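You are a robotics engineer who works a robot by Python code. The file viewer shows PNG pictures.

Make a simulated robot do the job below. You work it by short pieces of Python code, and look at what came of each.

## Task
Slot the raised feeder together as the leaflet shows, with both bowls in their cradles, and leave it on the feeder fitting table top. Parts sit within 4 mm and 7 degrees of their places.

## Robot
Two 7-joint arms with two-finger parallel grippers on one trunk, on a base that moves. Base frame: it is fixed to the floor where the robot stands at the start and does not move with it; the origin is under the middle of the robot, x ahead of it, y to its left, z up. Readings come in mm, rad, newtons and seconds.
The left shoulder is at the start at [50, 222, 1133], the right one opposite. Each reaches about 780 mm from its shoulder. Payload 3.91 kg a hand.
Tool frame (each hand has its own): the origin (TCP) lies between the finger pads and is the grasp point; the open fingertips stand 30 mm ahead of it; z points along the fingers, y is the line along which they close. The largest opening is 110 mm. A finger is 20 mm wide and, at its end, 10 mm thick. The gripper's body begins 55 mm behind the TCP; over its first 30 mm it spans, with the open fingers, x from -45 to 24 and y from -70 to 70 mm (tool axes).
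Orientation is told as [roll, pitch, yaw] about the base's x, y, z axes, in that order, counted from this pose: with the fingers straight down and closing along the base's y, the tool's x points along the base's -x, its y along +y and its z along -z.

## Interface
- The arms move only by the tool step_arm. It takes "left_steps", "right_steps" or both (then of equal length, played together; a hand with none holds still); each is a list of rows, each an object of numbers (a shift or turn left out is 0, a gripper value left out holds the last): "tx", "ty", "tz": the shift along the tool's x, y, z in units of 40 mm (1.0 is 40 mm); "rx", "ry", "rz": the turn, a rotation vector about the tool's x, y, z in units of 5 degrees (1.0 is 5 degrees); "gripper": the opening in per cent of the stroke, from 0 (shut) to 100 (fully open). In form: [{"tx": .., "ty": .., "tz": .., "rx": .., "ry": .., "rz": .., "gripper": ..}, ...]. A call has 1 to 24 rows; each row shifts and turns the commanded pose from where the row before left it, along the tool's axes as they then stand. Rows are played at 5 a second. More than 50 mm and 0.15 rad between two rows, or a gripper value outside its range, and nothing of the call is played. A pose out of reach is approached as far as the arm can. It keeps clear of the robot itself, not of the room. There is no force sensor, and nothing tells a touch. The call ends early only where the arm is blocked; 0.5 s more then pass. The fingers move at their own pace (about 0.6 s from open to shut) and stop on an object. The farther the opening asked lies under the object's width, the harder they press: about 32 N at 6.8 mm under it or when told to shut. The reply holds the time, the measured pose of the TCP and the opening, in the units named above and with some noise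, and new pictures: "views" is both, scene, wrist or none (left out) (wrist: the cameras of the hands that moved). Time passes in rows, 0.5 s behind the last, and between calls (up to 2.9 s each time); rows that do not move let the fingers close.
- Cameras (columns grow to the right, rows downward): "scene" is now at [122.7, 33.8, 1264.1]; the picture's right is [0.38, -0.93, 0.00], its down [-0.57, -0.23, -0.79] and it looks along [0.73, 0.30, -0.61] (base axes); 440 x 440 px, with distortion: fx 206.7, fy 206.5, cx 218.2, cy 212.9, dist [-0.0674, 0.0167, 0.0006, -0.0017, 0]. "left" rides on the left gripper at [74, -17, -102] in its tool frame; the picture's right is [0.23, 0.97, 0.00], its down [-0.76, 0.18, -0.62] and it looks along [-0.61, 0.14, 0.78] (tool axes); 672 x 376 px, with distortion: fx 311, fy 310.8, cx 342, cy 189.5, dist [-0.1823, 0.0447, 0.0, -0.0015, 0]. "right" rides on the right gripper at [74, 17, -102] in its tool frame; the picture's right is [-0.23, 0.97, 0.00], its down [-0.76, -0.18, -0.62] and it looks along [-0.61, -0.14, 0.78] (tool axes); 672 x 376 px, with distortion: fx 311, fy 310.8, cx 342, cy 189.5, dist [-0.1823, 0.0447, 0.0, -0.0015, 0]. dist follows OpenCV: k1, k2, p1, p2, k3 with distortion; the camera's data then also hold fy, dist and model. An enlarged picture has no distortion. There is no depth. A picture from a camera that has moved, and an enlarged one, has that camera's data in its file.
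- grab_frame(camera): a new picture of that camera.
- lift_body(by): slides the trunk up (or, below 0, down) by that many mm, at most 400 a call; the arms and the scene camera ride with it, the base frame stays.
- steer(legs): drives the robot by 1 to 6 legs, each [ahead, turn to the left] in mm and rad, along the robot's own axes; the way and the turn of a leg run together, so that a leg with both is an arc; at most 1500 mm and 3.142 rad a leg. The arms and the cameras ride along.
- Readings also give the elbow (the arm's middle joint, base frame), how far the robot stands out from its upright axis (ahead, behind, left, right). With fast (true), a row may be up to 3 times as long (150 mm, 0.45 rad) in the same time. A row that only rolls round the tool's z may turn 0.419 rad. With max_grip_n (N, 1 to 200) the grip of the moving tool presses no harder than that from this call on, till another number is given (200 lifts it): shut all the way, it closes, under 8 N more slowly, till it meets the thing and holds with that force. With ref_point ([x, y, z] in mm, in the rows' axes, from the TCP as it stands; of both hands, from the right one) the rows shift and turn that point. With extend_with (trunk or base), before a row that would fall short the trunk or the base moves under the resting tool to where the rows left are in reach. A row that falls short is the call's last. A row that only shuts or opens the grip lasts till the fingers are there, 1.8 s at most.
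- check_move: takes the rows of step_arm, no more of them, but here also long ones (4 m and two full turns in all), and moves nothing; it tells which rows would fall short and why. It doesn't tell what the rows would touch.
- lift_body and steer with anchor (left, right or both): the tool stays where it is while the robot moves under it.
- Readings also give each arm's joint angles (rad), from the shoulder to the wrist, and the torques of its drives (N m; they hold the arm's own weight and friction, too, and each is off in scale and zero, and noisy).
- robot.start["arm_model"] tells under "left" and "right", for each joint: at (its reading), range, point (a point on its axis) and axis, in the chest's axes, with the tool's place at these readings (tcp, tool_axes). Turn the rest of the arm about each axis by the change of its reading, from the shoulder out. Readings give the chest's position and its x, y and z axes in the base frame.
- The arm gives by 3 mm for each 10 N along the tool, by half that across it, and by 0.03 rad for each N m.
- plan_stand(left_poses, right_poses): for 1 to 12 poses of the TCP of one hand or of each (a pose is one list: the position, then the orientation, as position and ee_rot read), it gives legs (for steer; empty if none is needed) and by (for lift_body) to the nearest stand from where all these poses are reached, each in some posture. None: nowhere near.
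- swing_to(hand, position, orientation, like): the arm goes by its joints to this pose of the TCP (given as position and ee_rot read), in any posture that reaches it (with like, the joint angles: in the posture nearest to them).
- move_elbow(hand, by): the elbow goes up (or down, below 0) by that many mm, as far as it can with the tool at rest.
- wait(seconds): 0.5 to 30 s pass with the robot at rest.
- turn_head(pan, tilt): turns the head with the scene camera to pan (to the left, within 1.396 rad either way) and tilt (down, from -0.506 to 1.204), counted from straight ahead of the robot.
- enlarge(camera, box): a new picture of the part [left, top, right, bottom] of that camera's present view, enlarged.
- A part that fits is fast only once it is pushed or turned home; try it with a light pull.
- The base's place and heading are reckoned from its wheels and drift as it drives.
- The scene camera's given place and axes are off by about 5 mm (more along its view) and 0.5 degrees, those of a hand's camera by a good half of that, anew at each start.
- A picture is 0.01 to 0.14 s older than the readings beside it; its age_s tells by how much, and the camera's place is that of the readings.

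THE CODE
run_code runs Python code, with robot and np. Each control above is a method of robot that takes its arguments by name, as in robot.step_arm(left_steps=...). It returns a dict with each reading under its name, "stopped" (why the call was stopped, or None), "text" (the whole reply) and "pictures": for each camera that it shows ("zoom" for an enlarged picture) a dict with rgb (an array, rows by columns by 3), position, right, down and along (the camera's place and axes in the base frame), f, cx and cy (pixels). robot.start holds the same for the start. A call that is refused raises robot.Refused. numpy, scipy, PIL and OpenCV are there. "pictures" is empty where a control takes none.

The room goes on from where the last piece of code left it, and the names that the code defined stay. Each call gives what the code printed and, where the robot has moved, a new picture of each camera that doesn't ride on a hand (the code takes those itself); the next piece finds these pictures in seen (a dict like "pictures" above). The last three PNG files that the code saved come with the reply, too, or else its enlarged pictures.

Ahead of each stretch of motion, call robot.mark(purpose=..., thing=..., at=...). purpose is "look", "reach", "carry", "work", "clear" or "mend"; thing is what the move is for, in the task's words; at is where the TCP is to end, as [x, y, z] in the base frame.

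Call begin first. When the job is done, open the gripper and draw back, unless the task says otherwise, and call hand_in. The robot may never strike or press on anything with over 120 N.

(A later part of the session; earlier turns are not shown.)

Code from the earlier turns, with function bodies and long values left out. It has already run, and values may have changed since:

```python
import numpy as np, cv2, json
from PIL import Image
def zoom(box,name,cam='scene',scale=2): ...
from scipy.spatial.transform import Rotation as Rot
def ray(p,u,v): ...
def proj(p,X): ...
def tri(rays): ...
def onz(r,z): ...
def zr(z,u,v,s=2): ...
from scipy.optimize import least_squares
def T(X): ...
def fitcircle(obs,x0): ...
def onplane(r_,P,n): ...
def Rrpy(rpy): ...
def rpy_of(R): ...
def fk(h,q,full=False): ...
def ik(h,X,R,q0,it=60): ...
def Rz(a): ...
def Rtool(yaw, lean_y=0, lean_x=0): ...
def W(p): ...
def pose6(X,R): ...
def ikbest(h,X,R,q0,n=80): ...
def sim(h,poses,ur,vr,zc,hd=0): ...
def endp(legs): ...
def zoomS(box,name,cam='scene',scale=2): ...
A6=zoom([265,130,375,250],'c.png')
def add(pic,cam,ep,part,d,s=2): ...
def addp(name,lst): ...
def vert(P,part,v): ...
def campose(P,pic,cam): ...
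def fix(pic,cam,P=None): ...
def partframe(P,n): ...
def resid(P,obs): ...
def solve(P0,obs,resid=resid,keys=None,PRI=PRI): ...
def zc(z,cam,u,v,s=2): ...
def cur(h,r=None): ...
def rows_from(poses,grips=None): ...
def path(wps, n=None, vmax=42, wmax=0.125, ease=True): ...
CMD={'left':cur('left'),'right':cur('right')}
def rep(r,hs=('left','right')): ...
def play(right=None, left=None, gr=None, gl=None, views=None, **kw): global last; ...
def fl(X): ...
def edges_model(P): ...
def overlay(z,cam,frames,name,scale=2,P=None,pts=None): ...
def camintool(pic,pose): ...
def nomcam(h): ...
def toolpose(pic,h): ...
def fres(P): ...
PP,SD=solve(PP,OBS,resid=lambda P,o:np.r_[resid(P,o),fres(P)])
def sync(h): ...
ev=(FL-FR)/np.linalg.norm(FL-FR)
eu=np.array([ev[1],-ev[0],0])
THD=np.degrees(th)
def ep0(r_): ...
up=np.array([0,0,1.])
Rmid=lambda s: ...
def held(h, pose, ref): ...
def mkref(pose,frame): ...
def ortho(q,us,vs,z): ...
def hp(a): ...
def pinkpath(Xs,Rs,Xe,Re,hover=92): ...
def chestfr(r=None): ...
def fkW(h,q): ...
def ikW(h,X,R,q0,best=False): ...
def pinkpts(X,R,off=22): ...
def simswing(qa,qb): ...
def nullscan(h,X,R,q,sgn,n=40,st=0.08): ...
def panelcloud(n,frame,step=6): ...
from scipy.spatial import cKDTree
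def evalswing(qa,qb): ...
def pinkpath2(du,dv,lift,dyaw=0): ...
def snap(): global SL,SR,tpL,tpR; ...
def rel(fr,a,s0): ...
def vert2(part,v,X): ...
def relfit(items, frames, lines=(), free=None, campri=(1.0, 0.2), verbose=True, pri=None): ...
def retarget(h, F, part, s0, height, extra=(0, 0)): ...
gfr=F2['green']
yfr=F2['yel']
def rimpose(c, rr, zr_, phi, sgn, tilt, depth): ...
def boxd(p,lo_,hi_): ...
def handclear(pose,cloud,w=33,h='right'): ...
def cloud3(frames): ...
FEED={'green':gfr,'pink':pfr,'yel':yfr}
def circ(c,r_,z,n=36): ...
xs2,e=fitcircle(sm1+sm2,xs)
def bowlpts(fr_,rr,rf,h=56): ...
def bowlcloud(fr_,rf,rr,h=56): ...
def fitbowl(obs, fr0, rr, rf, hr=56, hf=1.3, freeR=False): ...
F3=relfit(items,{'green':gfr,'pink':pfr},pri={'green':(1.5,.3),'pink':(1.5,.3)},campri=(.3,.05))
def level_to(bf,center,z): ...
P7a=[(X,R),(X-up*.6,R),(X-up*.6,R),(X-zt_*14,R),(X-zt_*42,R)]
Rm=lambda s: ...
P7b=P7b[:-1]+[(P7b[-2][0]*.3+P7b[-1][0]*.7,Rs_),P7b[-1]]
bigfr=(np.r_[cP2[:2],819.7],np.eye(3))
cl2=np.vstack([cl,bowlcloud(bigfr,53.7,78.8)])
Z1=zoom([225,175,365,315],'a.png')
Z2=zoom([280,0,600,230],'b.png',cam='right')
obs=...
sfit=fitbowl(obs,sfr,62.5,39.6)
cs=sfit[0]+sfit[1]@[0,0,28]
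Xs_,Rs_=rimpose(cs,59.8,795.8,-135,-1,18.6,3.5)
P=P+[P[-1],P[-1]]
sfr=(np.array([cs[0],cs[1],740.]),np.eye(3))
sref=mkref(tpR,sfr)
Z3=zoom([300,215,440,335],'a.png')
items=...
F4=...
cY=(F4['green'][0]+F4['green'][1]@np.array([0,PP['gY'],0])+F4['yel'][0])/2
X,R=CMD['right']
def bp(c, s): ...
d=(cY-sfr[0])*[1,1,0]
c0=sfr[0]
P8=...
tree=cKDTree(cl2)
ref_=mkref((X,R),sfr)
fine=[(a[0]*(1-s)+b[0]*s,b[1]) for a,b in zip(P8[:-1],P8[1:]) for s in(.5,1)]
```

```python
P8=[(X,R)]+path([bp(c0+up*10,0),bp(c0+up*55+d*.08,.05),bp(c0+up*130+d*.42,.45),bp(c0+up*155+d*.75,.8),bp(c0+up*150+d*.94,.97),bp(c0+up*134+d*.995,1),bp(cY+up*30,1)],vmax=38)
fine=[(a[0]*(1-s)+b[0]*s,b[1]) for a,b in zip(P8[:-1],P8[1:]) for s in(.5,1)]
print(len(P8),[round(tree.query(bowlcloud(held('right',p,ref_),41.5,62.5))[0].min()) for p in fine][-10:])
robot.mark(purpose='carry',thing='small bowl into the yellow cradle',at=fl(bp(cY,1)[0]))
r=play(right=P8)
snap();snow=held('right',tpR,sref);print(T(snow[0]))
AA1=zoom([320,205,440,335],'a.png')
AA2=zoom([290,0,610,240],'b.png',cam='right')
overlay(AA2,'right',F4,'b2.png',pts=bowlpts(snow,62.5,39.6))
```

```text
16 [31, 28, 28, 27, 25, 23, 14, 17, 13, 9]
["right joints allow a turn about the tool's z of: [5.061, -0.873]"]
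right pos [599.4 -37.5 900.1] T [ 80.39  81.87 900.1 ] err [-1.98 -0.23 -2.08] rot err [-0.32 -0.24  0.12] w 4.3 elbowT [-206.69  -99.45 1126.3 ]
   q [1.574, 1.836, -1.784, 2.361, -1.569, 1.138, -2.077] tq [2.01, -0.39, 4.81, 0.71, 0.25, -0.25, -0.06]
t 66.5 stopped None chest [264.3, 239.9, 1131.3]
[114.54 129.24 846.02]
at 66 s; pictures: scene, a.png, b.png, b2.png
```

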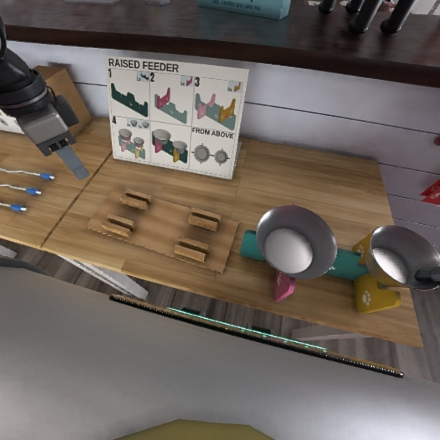

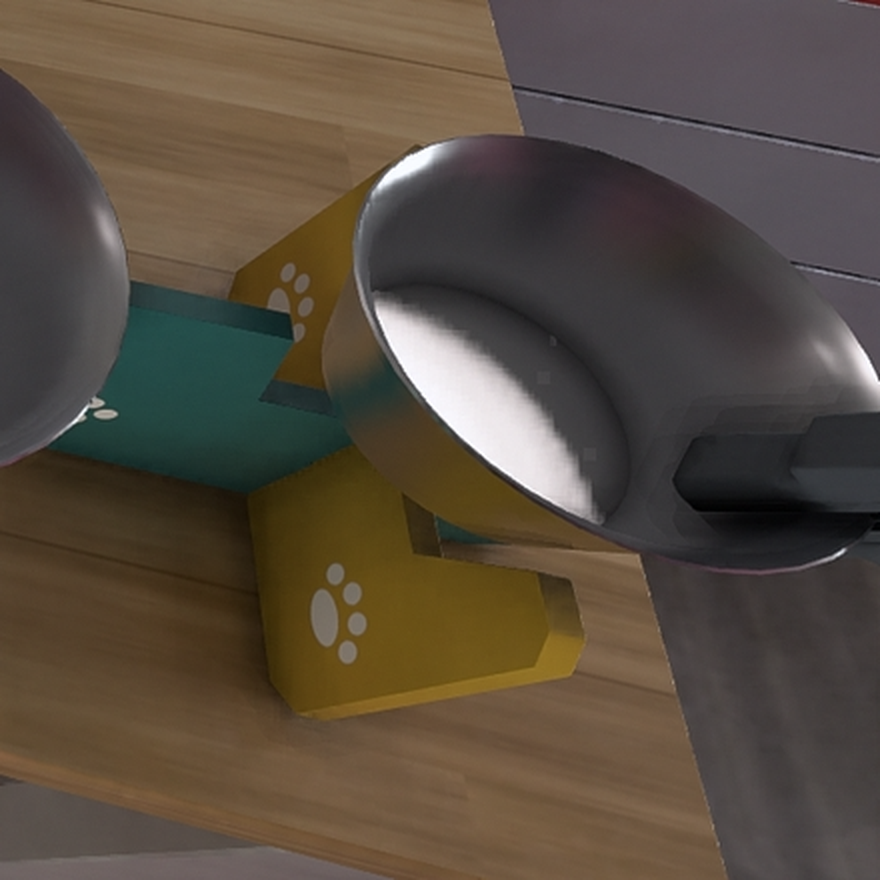

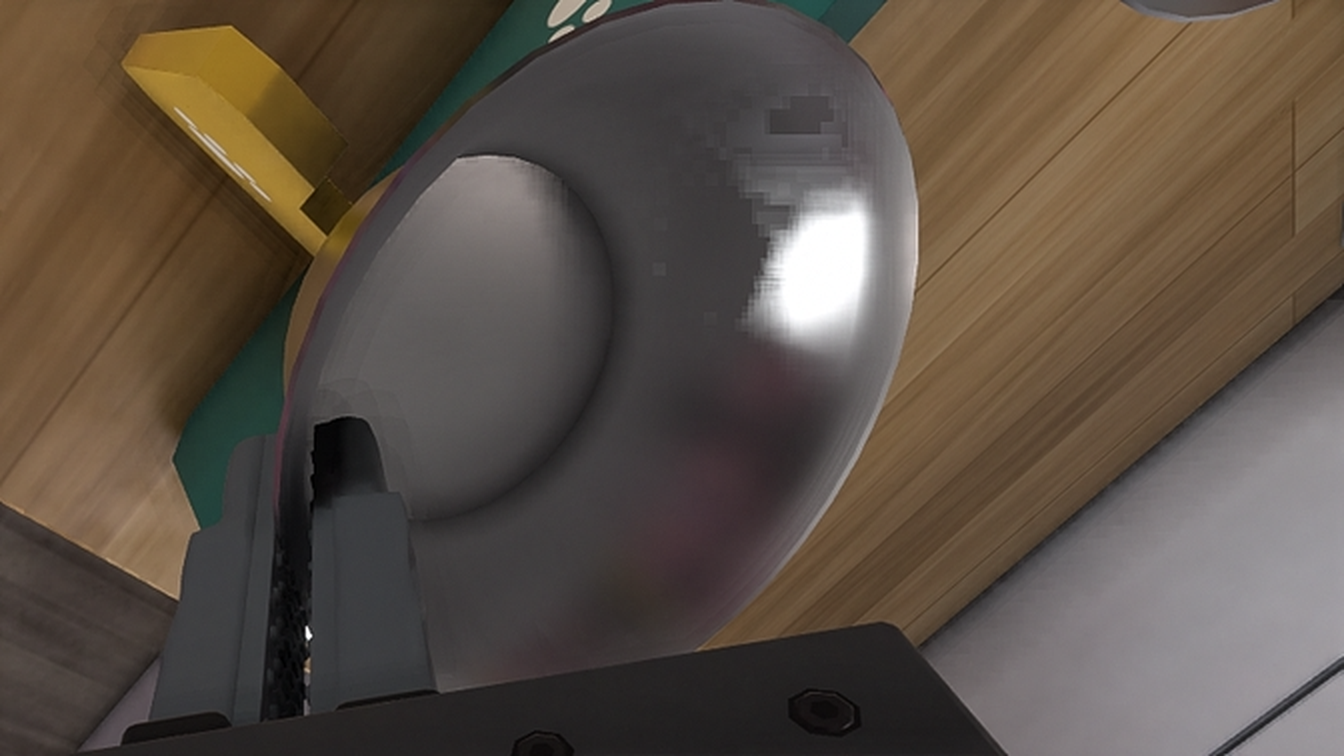

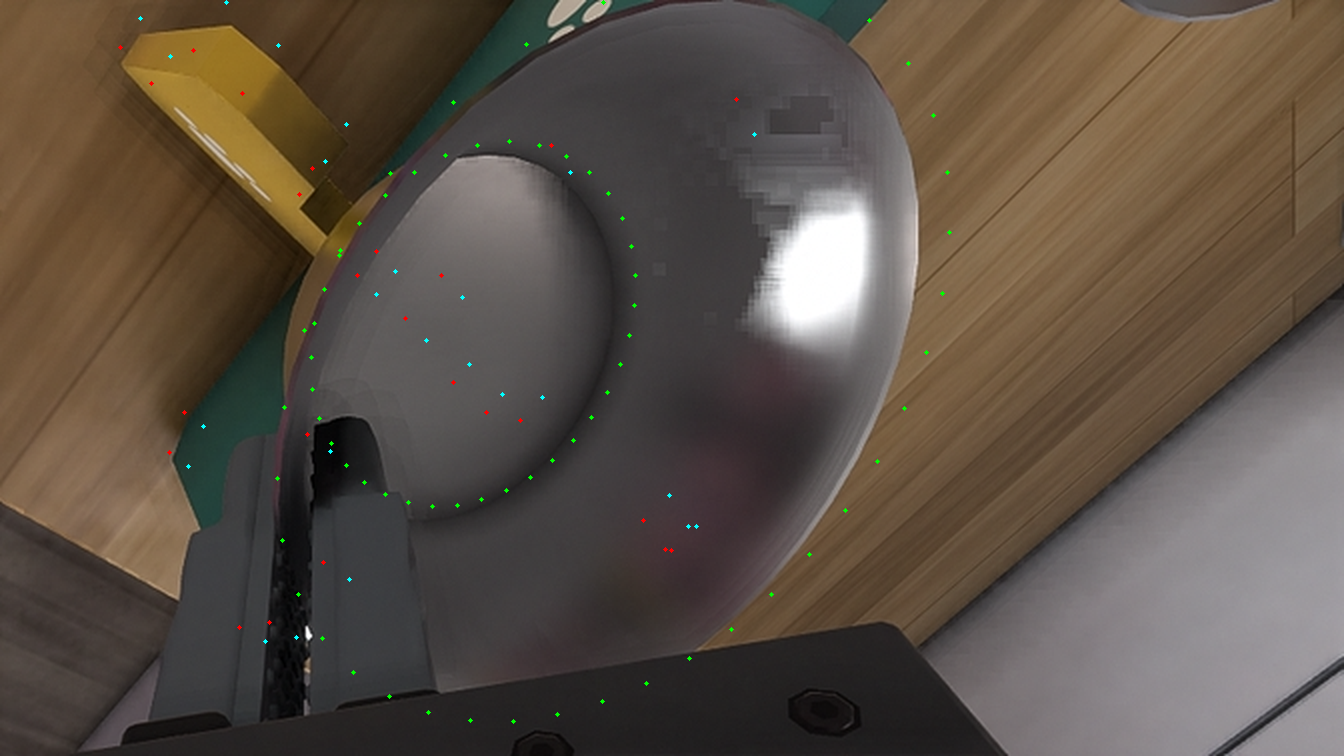

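```python
import inspect
def camfit(pic,cam,frames,dd,pri=(2.0,0.5)):
    q0=fix(pic,cam)
    def mk(d):
        q=dict(q0);Q=Rot.from_rotvec(np.radians(d[3:])).as_matrix()
        q.update(position=q['position']+d[:3],right=Q@q['right'],down=Q@q['down'],along=Q@q['along']);return q
    def f(d):
        q=mk(d);out=[]
        for part,dv in dd.items():
            for v,vals in dv.items():
                for side,uv in zip((-1,1),vals):
                    if uv is None: continue
                    s,h=vert(PP,part,v);out+=list(proj(q,frames[part][0]+frames[part][1]@[side*PP['t']/2,s,h])[0]-((np.array(uv)+.5)/2-.5))
        return np.r_[np.array(out)/.8,d[:3]/pri[0],d[3:]/pri[1]]
    s=least_squares(f,np.zeros(6),loss='soft_l1',f_scale=2);print(cam,s.x,'res',(s.fun[:-6]*.8).round(1));return mk(s.x)
qR=camfit(AA2,'right',F4,{'yel':{'Lbu':[(121,66),(141,33)],'Lch':[(194,78),(232,25)],'Lti':[None,(347,146)],'Lcr':[(300,208),(326,180)]},'green':{'Rbu':[(173,460)],'Rbo':[(189,417)],'paw':[(567,8)]} })
qS=camfit(AA1,'scene',F4,{'yel':{'Lcr':[(441,558),(413,553)],'Lti':[(571,580),(538,572)],'Lto':[(585,641),(550,631)],'Lch':[(572,675),(535,667)],'Lpaw':[None,(324,618)],'Lbu':[None,(297,712)]},'green':{'HRt':[(294,342),(291,314)],'HRb':[(260,400)]}})
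_fix=fix
def fitbowlq(obs,*a,**k):
    global fix
    fix=lambda p,c:p
    try: return fitbowl(obs,*a,**k)
    finally: fix=_fix
rimS=[(354,250),(366,195),(400,156),(490,134),(580,146),(680,186),(780,252),(850,330),(860,543),(820,565),(750,572),(670,562)]
floorS=[(375,291),(430,284),(500,301),(570,349),(615,408),(630,460),(620,505)]
rimR=[(275,500),(287,400),(325,285),(390,180),(470,100),(560,40),(660,6),(790,8),(860,57),(905,140),(919,240),(905,345),(865,450),(800,548),(705,645)]
floorR=[(460,157),(510,156),(570,187),(605,245),(613,305),(590,395),(530,475),(470,513),(420,519)]
sf1=fitbowlq([(qS,0,'rim',rimS),(qS,0,'floor',floorS),(qR,0,'rim',rimR),(qR,0,'floor',floorR)],snow,62.8,39.9)
sf2=fitbowl([(AA1,'scene','rim',rimS),(AA1,'scene','floor',floorS),(AA2,'right','rim',rimR),(AA2,'right','floor',floorR)],snow,62.8,39.9)
for b in(sf1,sf2):print('bowl',T(b[0]),'axis',np.degrees(b[1][:,2]@eu).round(1),np.degrees(b[1][:,2]@ev).round(1))
print(T(cY))
```

```text
right [-3.44  0.01  2.79  0.42  0.01 -0.08] res [ 0.8 -0.4  0.4  1.9  2.  -1.1 -0.8  2.2 -0.3 -0.3 -0.1  0.6 -0.9 -1.4 -1.2 -0.2 -1.7  1.5  1.6 -1.7]
scene [ 0.81  1.07  0.17  0.   -0.03 -0.1 ] res [ 0.9  0.6  0.1 -0.3 -0.2 -0.2 -0.5 -0.1  0.3 -0.8  0.5  0.1 -1.4  0.4  0.   0.3  0.6 -0.  -0.6  0.6  0.3 -0.7 -0.2  0.4 -0.  -0.2]
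bowl fit [-2.31 -2.65  0.8  -1.88  0.93  0.15  0.18] rms 1.24
bowl fit [-0.37 -4.6  -0.8  -2.03  1.41 -0.16  0.  ] rms 2.26
bowl [111.78 127.06 846.82] axis 1.7 2.2
bowl [113.32 124.78 845.22] axis 2.2 2.2
[114.34 130.95 819.7 ]
at 66 s; pictures: none, as the robot has not moved
```

```python
sfit=(sf1[0]*.7+sf2[0]*.3,Rot.from_matrix([sf1[1],sf2[1]]).mean().as_matrix())
sref=mkref(tpR,sfit)
Xn,Rn=level_to(sfit,cY,819.6);X,R=CMD['right'];print(Xn-X)
robot.mark(purpose='carry',thing='small bowl into the yellow cradle',at=fl(Xn))
r=play(right=[(X,R),(Xn+up*15,Rn),(Xn+up*6,Rn),(Xn+up*1.5,Rn),(Xn,Rn)])
snap();snow=held('right',tpR,sref);print(T(snow[0]))
smfr=(cY,np.eye(3))
AB1=zoom([320,205,440,335],'a.png');overlay(AB1,'scene',F4,'a2.png',pts=bowlpts(smfr,62.8,39.9))
AB2=zoom([290,0,610,240],'b.png',cam='right')
```

```text
[ -0.26   2.47 -29.58]
["right joints allow a turn about the tool's z of: [5.061, -0.873]"]
right pos [601.4 -35.6 872.6] T [ 82.71  83.37 872.6 ] err [ 0.28 -0.8  -0.01] rot err [ 0.16 -0.23  0.14] w 4.3 elbowT [-206.64  -98.65 1127.8 ]
   q [1.52, 1.834, -1.869, 2.335, -1.616, 0.974, -2.119] tq [1.05, -0.73, 3.41, 0.99, 0.14, -0.2, -0.04]
t 67.5 stopped None chest [264.1, 239.9, 1131.4]
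[113.64 132.55 821.55]
at 68 s; pictures: scene, a.png, a2.png, b.png
```

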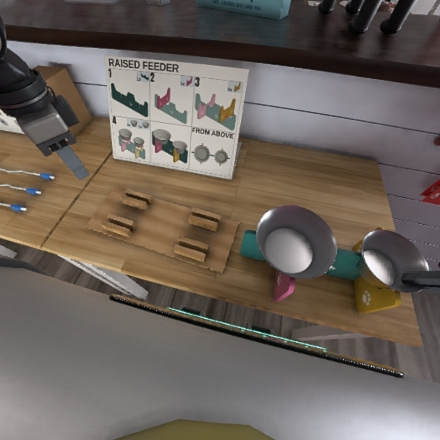

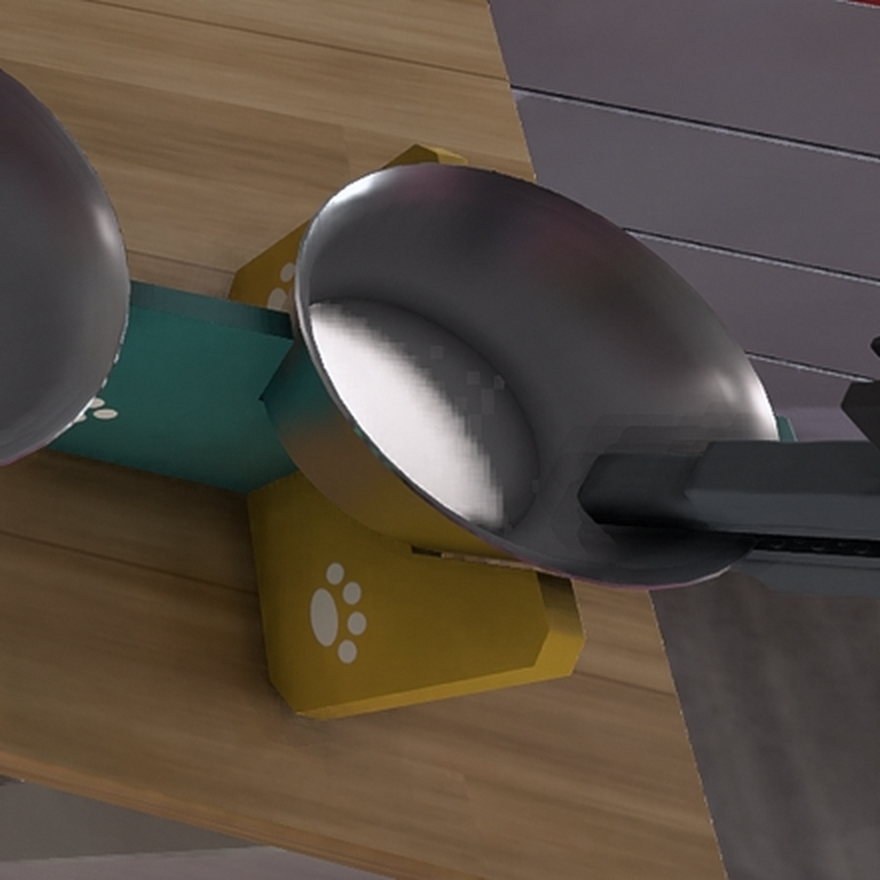

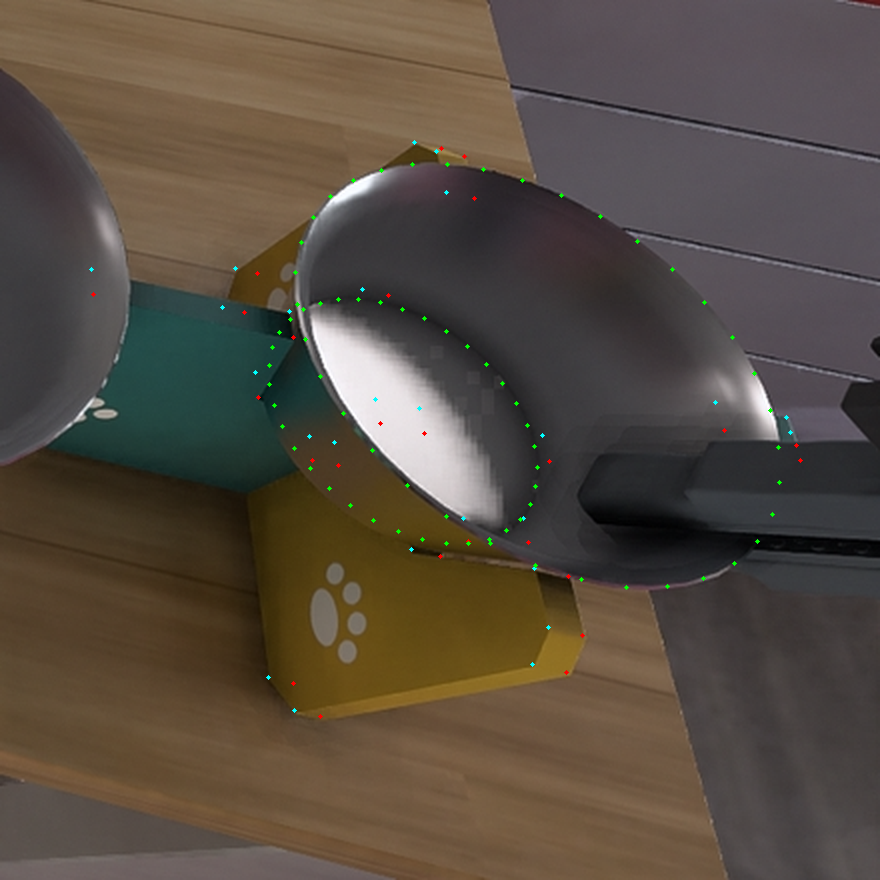

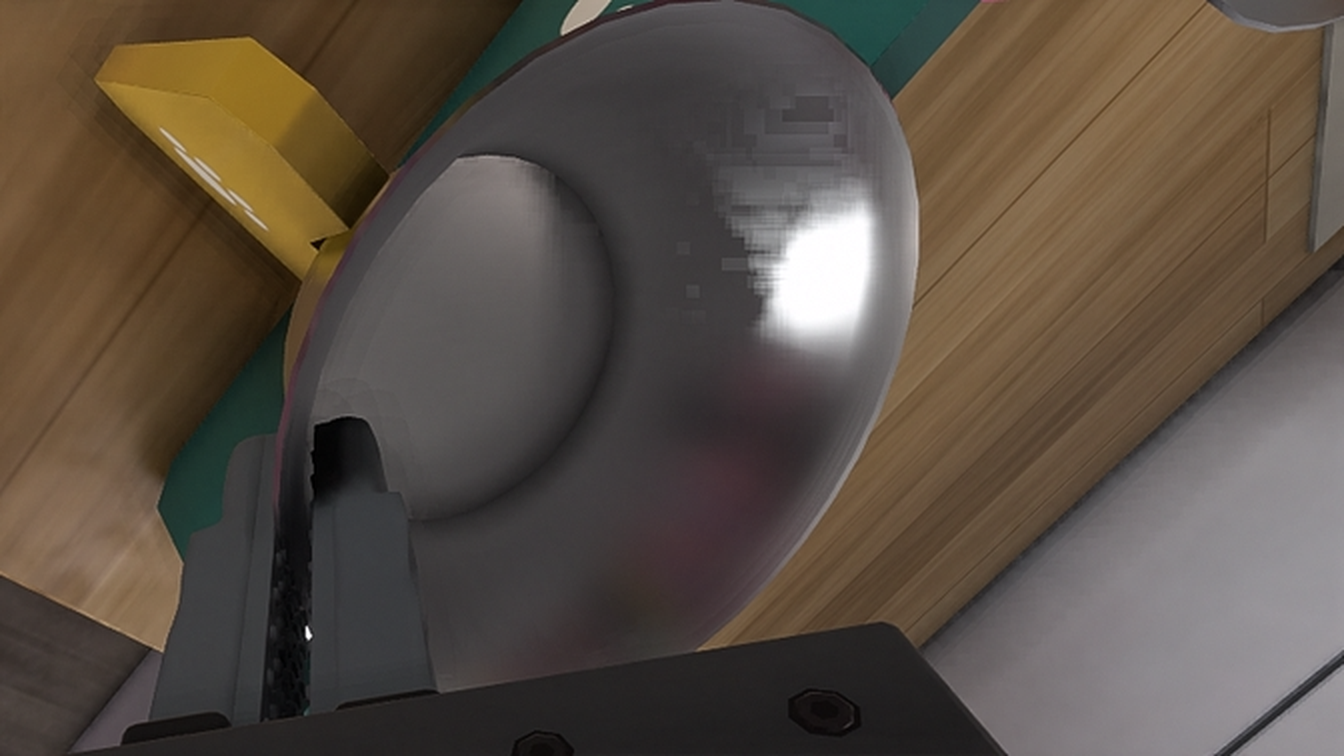

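```python
X,R=CMD['right'];zt_=R[:,2]
Xe=W([90,-20,1000]);Re=Rtool(THD-25)
rv=Rot.from_matrix(Re@R.T).as_rotvec();Rm=lambda s:Rot.from_rotvec(rv*s).as_matrix()@R
P9=[(X,R),(X-up*.6,R),(X-up*.6,R),(X-zt_*14,R),(X-zt_*42,R)]+path([(X-zt_*42,R),(X-zt_*70-ev*10,Rm(.2)),(Xe,Re)],n=4,ease=False)[1:]
P9=P9[:-1]+[(P9[-2][0]*.3+P9[-1][0]*.7,Re),P9[-1]]
g=[None,26,26,None,None,None,50,80,100,100];assert len(g)==len(P9)
PLh=[CMD['left']]*len(P9);gl=[None]*6+[50,80,100,100]
cl3=np.vstack([cl2,bowlcloud(smfr,41.5,62.5)])
print([min(handclear(p,cl3,w=w).values()) for p,w in zip(P9,[28]*6+[55,88,110,110])])
t=robot.check_move(right_steps=rows_from(P9))['text'];print(t)
assert 'every row' in t
robot.mark(purpose='clear',thing='small bowl and the finished raised feeder',at=fl(Xe))
r=play(right=P9,gr=g,left=PLh,gl=gl)
snap()
AC1=zoom([320,205,440,335],'a.png');overlay(AC1,'scene',F4,'a.png',pts=bowlpts(smfr,62.8,39.9))
AC2=zoom([228,165,440,345],'b.png')
Image.fromarray(SR['rgb']).resize((1344,752),Image.LANCZOS).save('r.png')
```

```text
[9, 9, 9, 9, 12, 40, 65, 84, 90, 97]
every row is in reach
["left joints allow a turn about the tool's z of: [3.142, -2.793]", "right joints allow a turn about the tool's z of: [5.236, -0.524]"]
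right pos [ 627.5 -137.4  999.3] T [ 89.44 -21.51 999.3 ] err [-0.27 -1.59 -0.7 ] rot err [ 0.19  0.07 -0.09] w 109.7 elbowT [-180.81 -104.65 1135.8 ]
   q [1.63, 1.752, -1.419, 2.101, -1.47, 1.759, -2.344] tq [2.52, -1.05, 5.02, -0.4, -0.02, 0.01, -0.07]
left pos [507.3 624.5 986.8] T [112.87 749.46 986.8 ] err [-1.99 -0.93  1.8 ] rot err [-0.12 -0.26  0.23] w 110.0 elbowT [-104.21  937.35 1130.6 ]
   q [1.379, 1.492, -1.203, 2.26, 1.672, -1.712, 0.164] tq [5.37, 1.29, 5.43, -0.94, -0.01, -0.01, -0.14]
t 69.9 stopped None chest [263.7, 239.8, 1133.5]
at 70 s; pictures: scene, a.png, b.png, r.png
```

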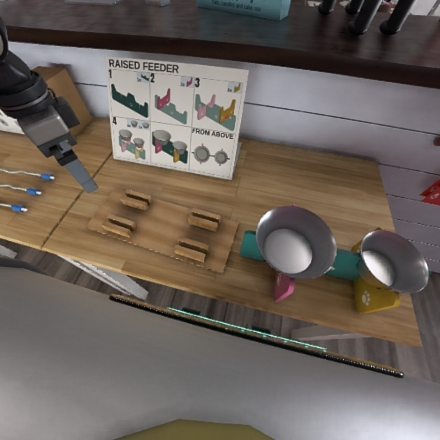

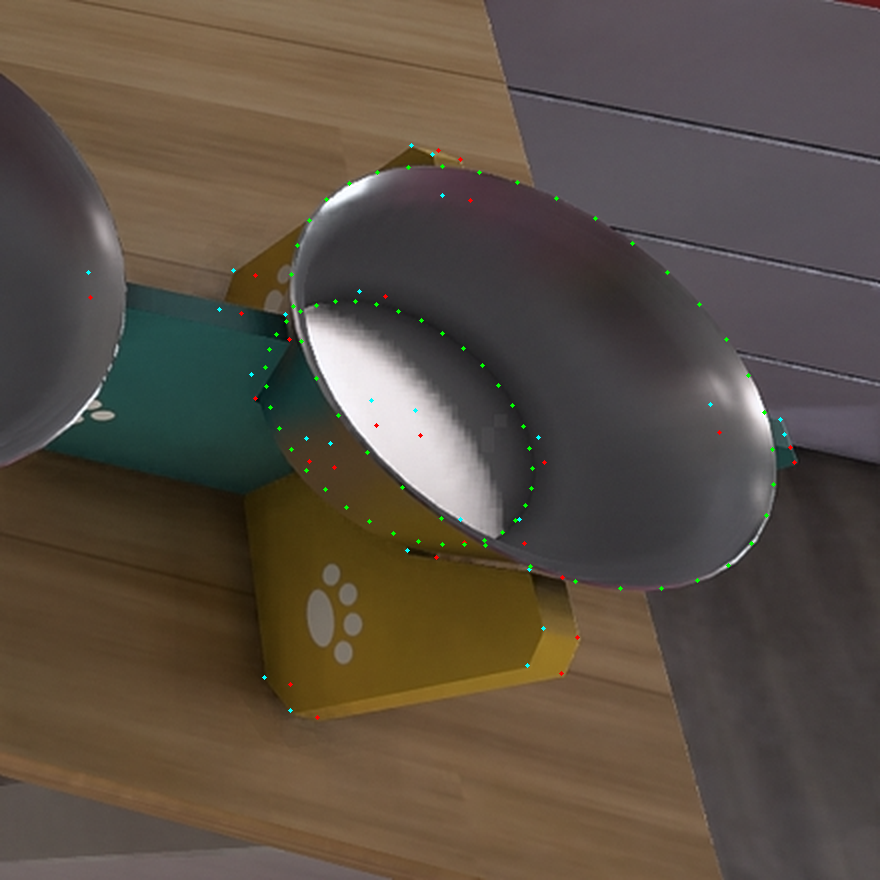

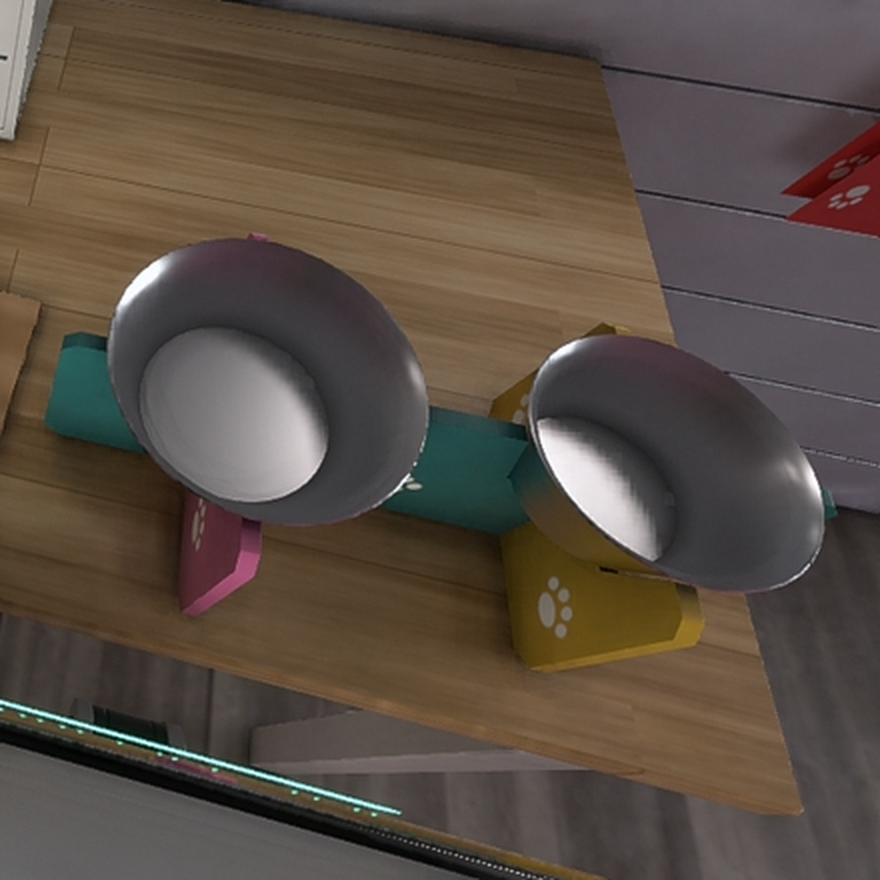

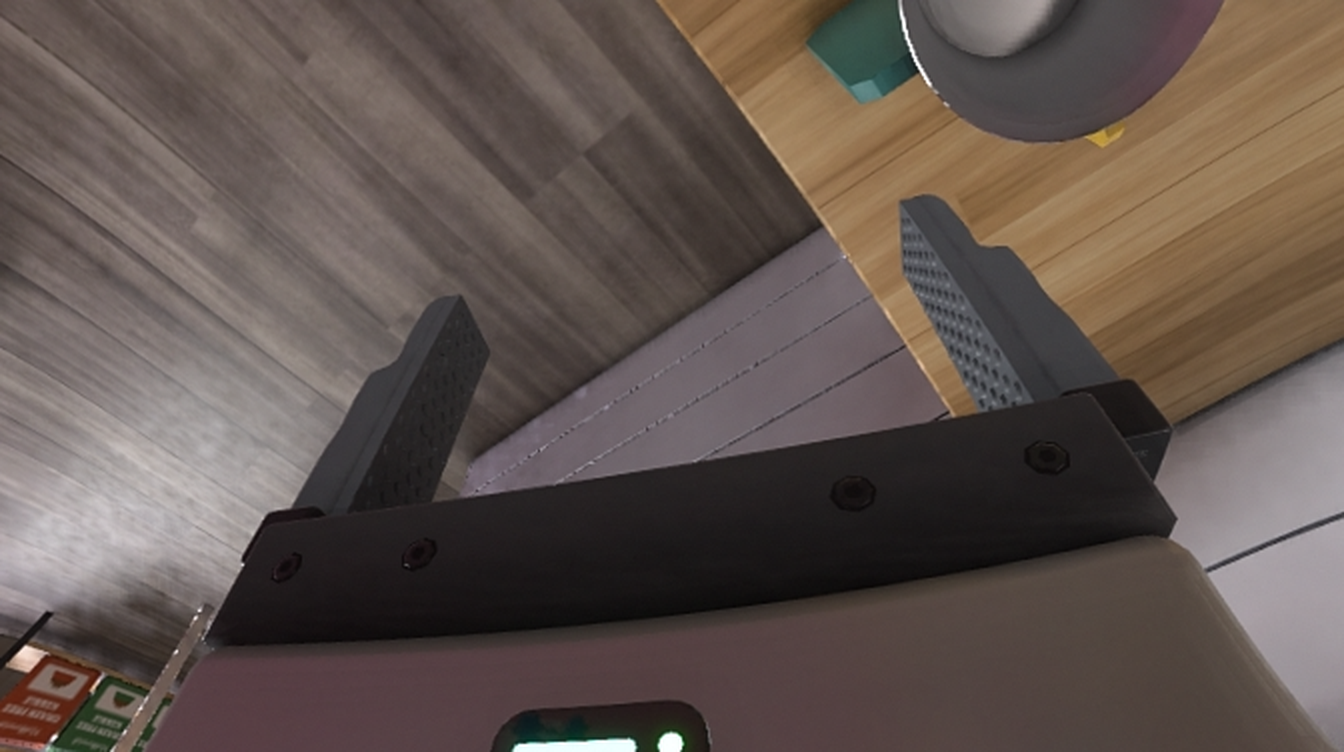

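```python
FF={'green':F4['green'],'yel':F4['yel'],'pink':F3['pink']}
overlay(AC2,'scene',FF,'b.png',pts=np.vstack([bowlpts(smfr,62.8,39.9),bowlpts(bigfr,78.8,52)]))
b=fitbowl([(AC2,'scene','rim',[(108,335),(121,291),(160,256),(230,238),(300,252),(370,296),(417,360),(428,415),(412,470),(375,508),(300,526),(240,516),(170,473),(122,405)]),(AC2,'scene','floor',[(141,392),(160,349),(215,327),(270,341),(315,385),(328,430),(310,475),(250,502),(190,482),(152,440)])],bigfr,78.8,52)
print('big',T(b[0])-T(bigfr[0]),np.degrees(np.arccos(b[1][2,2])))
s=fitbowl([(AC1,'scene','rim',[(290,285),(305,225),(350,183),(420,166),(520,182),(630,241),(720,330),(768,420),(776,480),(750,548),(660,590),(570,579),(460,526),(370,452),(315,372)]),(AC1,'scene','floor',[(305,309),(355,301),(420,319),(482,365),(523,426),(532,480),(516,521)])],smfr,62.8,39.9)
print('small',T(s[0])-T(smfr[0]),np.degrees(np.arccos(s[1][2,2])))
```

```text
bowl fit [-0.91  0.69 -0.53  0.53  0.13  0.08 -0.04] rms 0.69
big [-0.77  0.85 -0.53] 0.5457593097464596
bowl fit [-0.75  0.48  1.11  0.11  0.31  0.05  0.06] rms 0.46
small [-0.65  0.61  1.11] 0.3253703092444026
at 70 s; pictures: b.png
```

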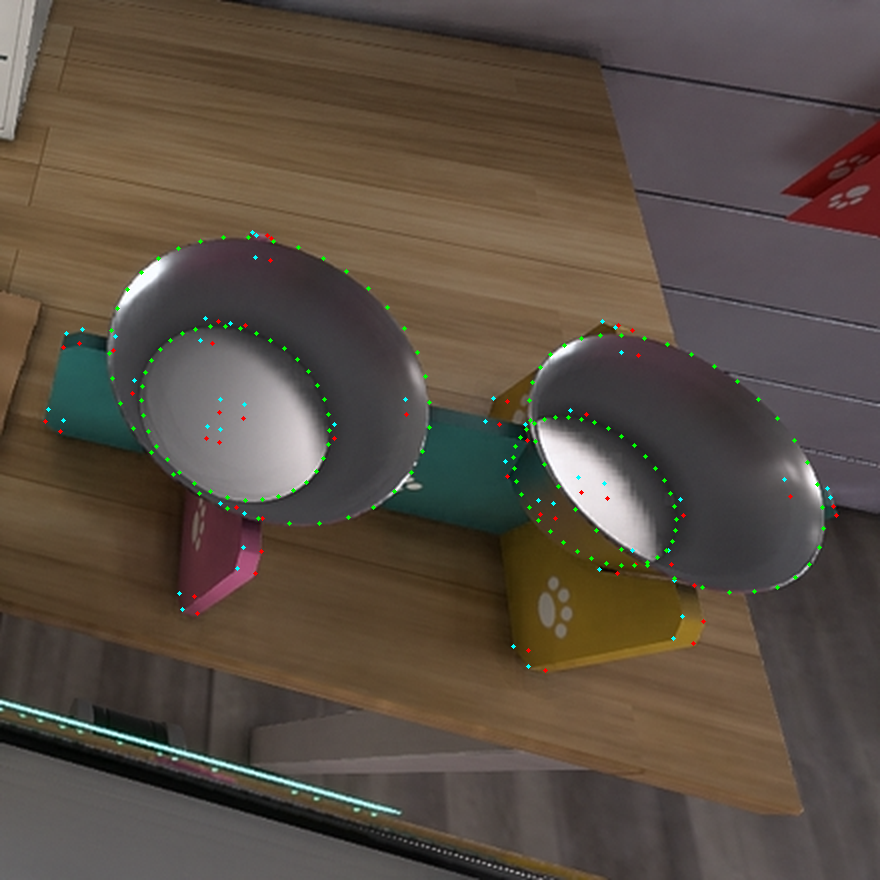

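Request:
hand_in()

```text
Handed in.
```

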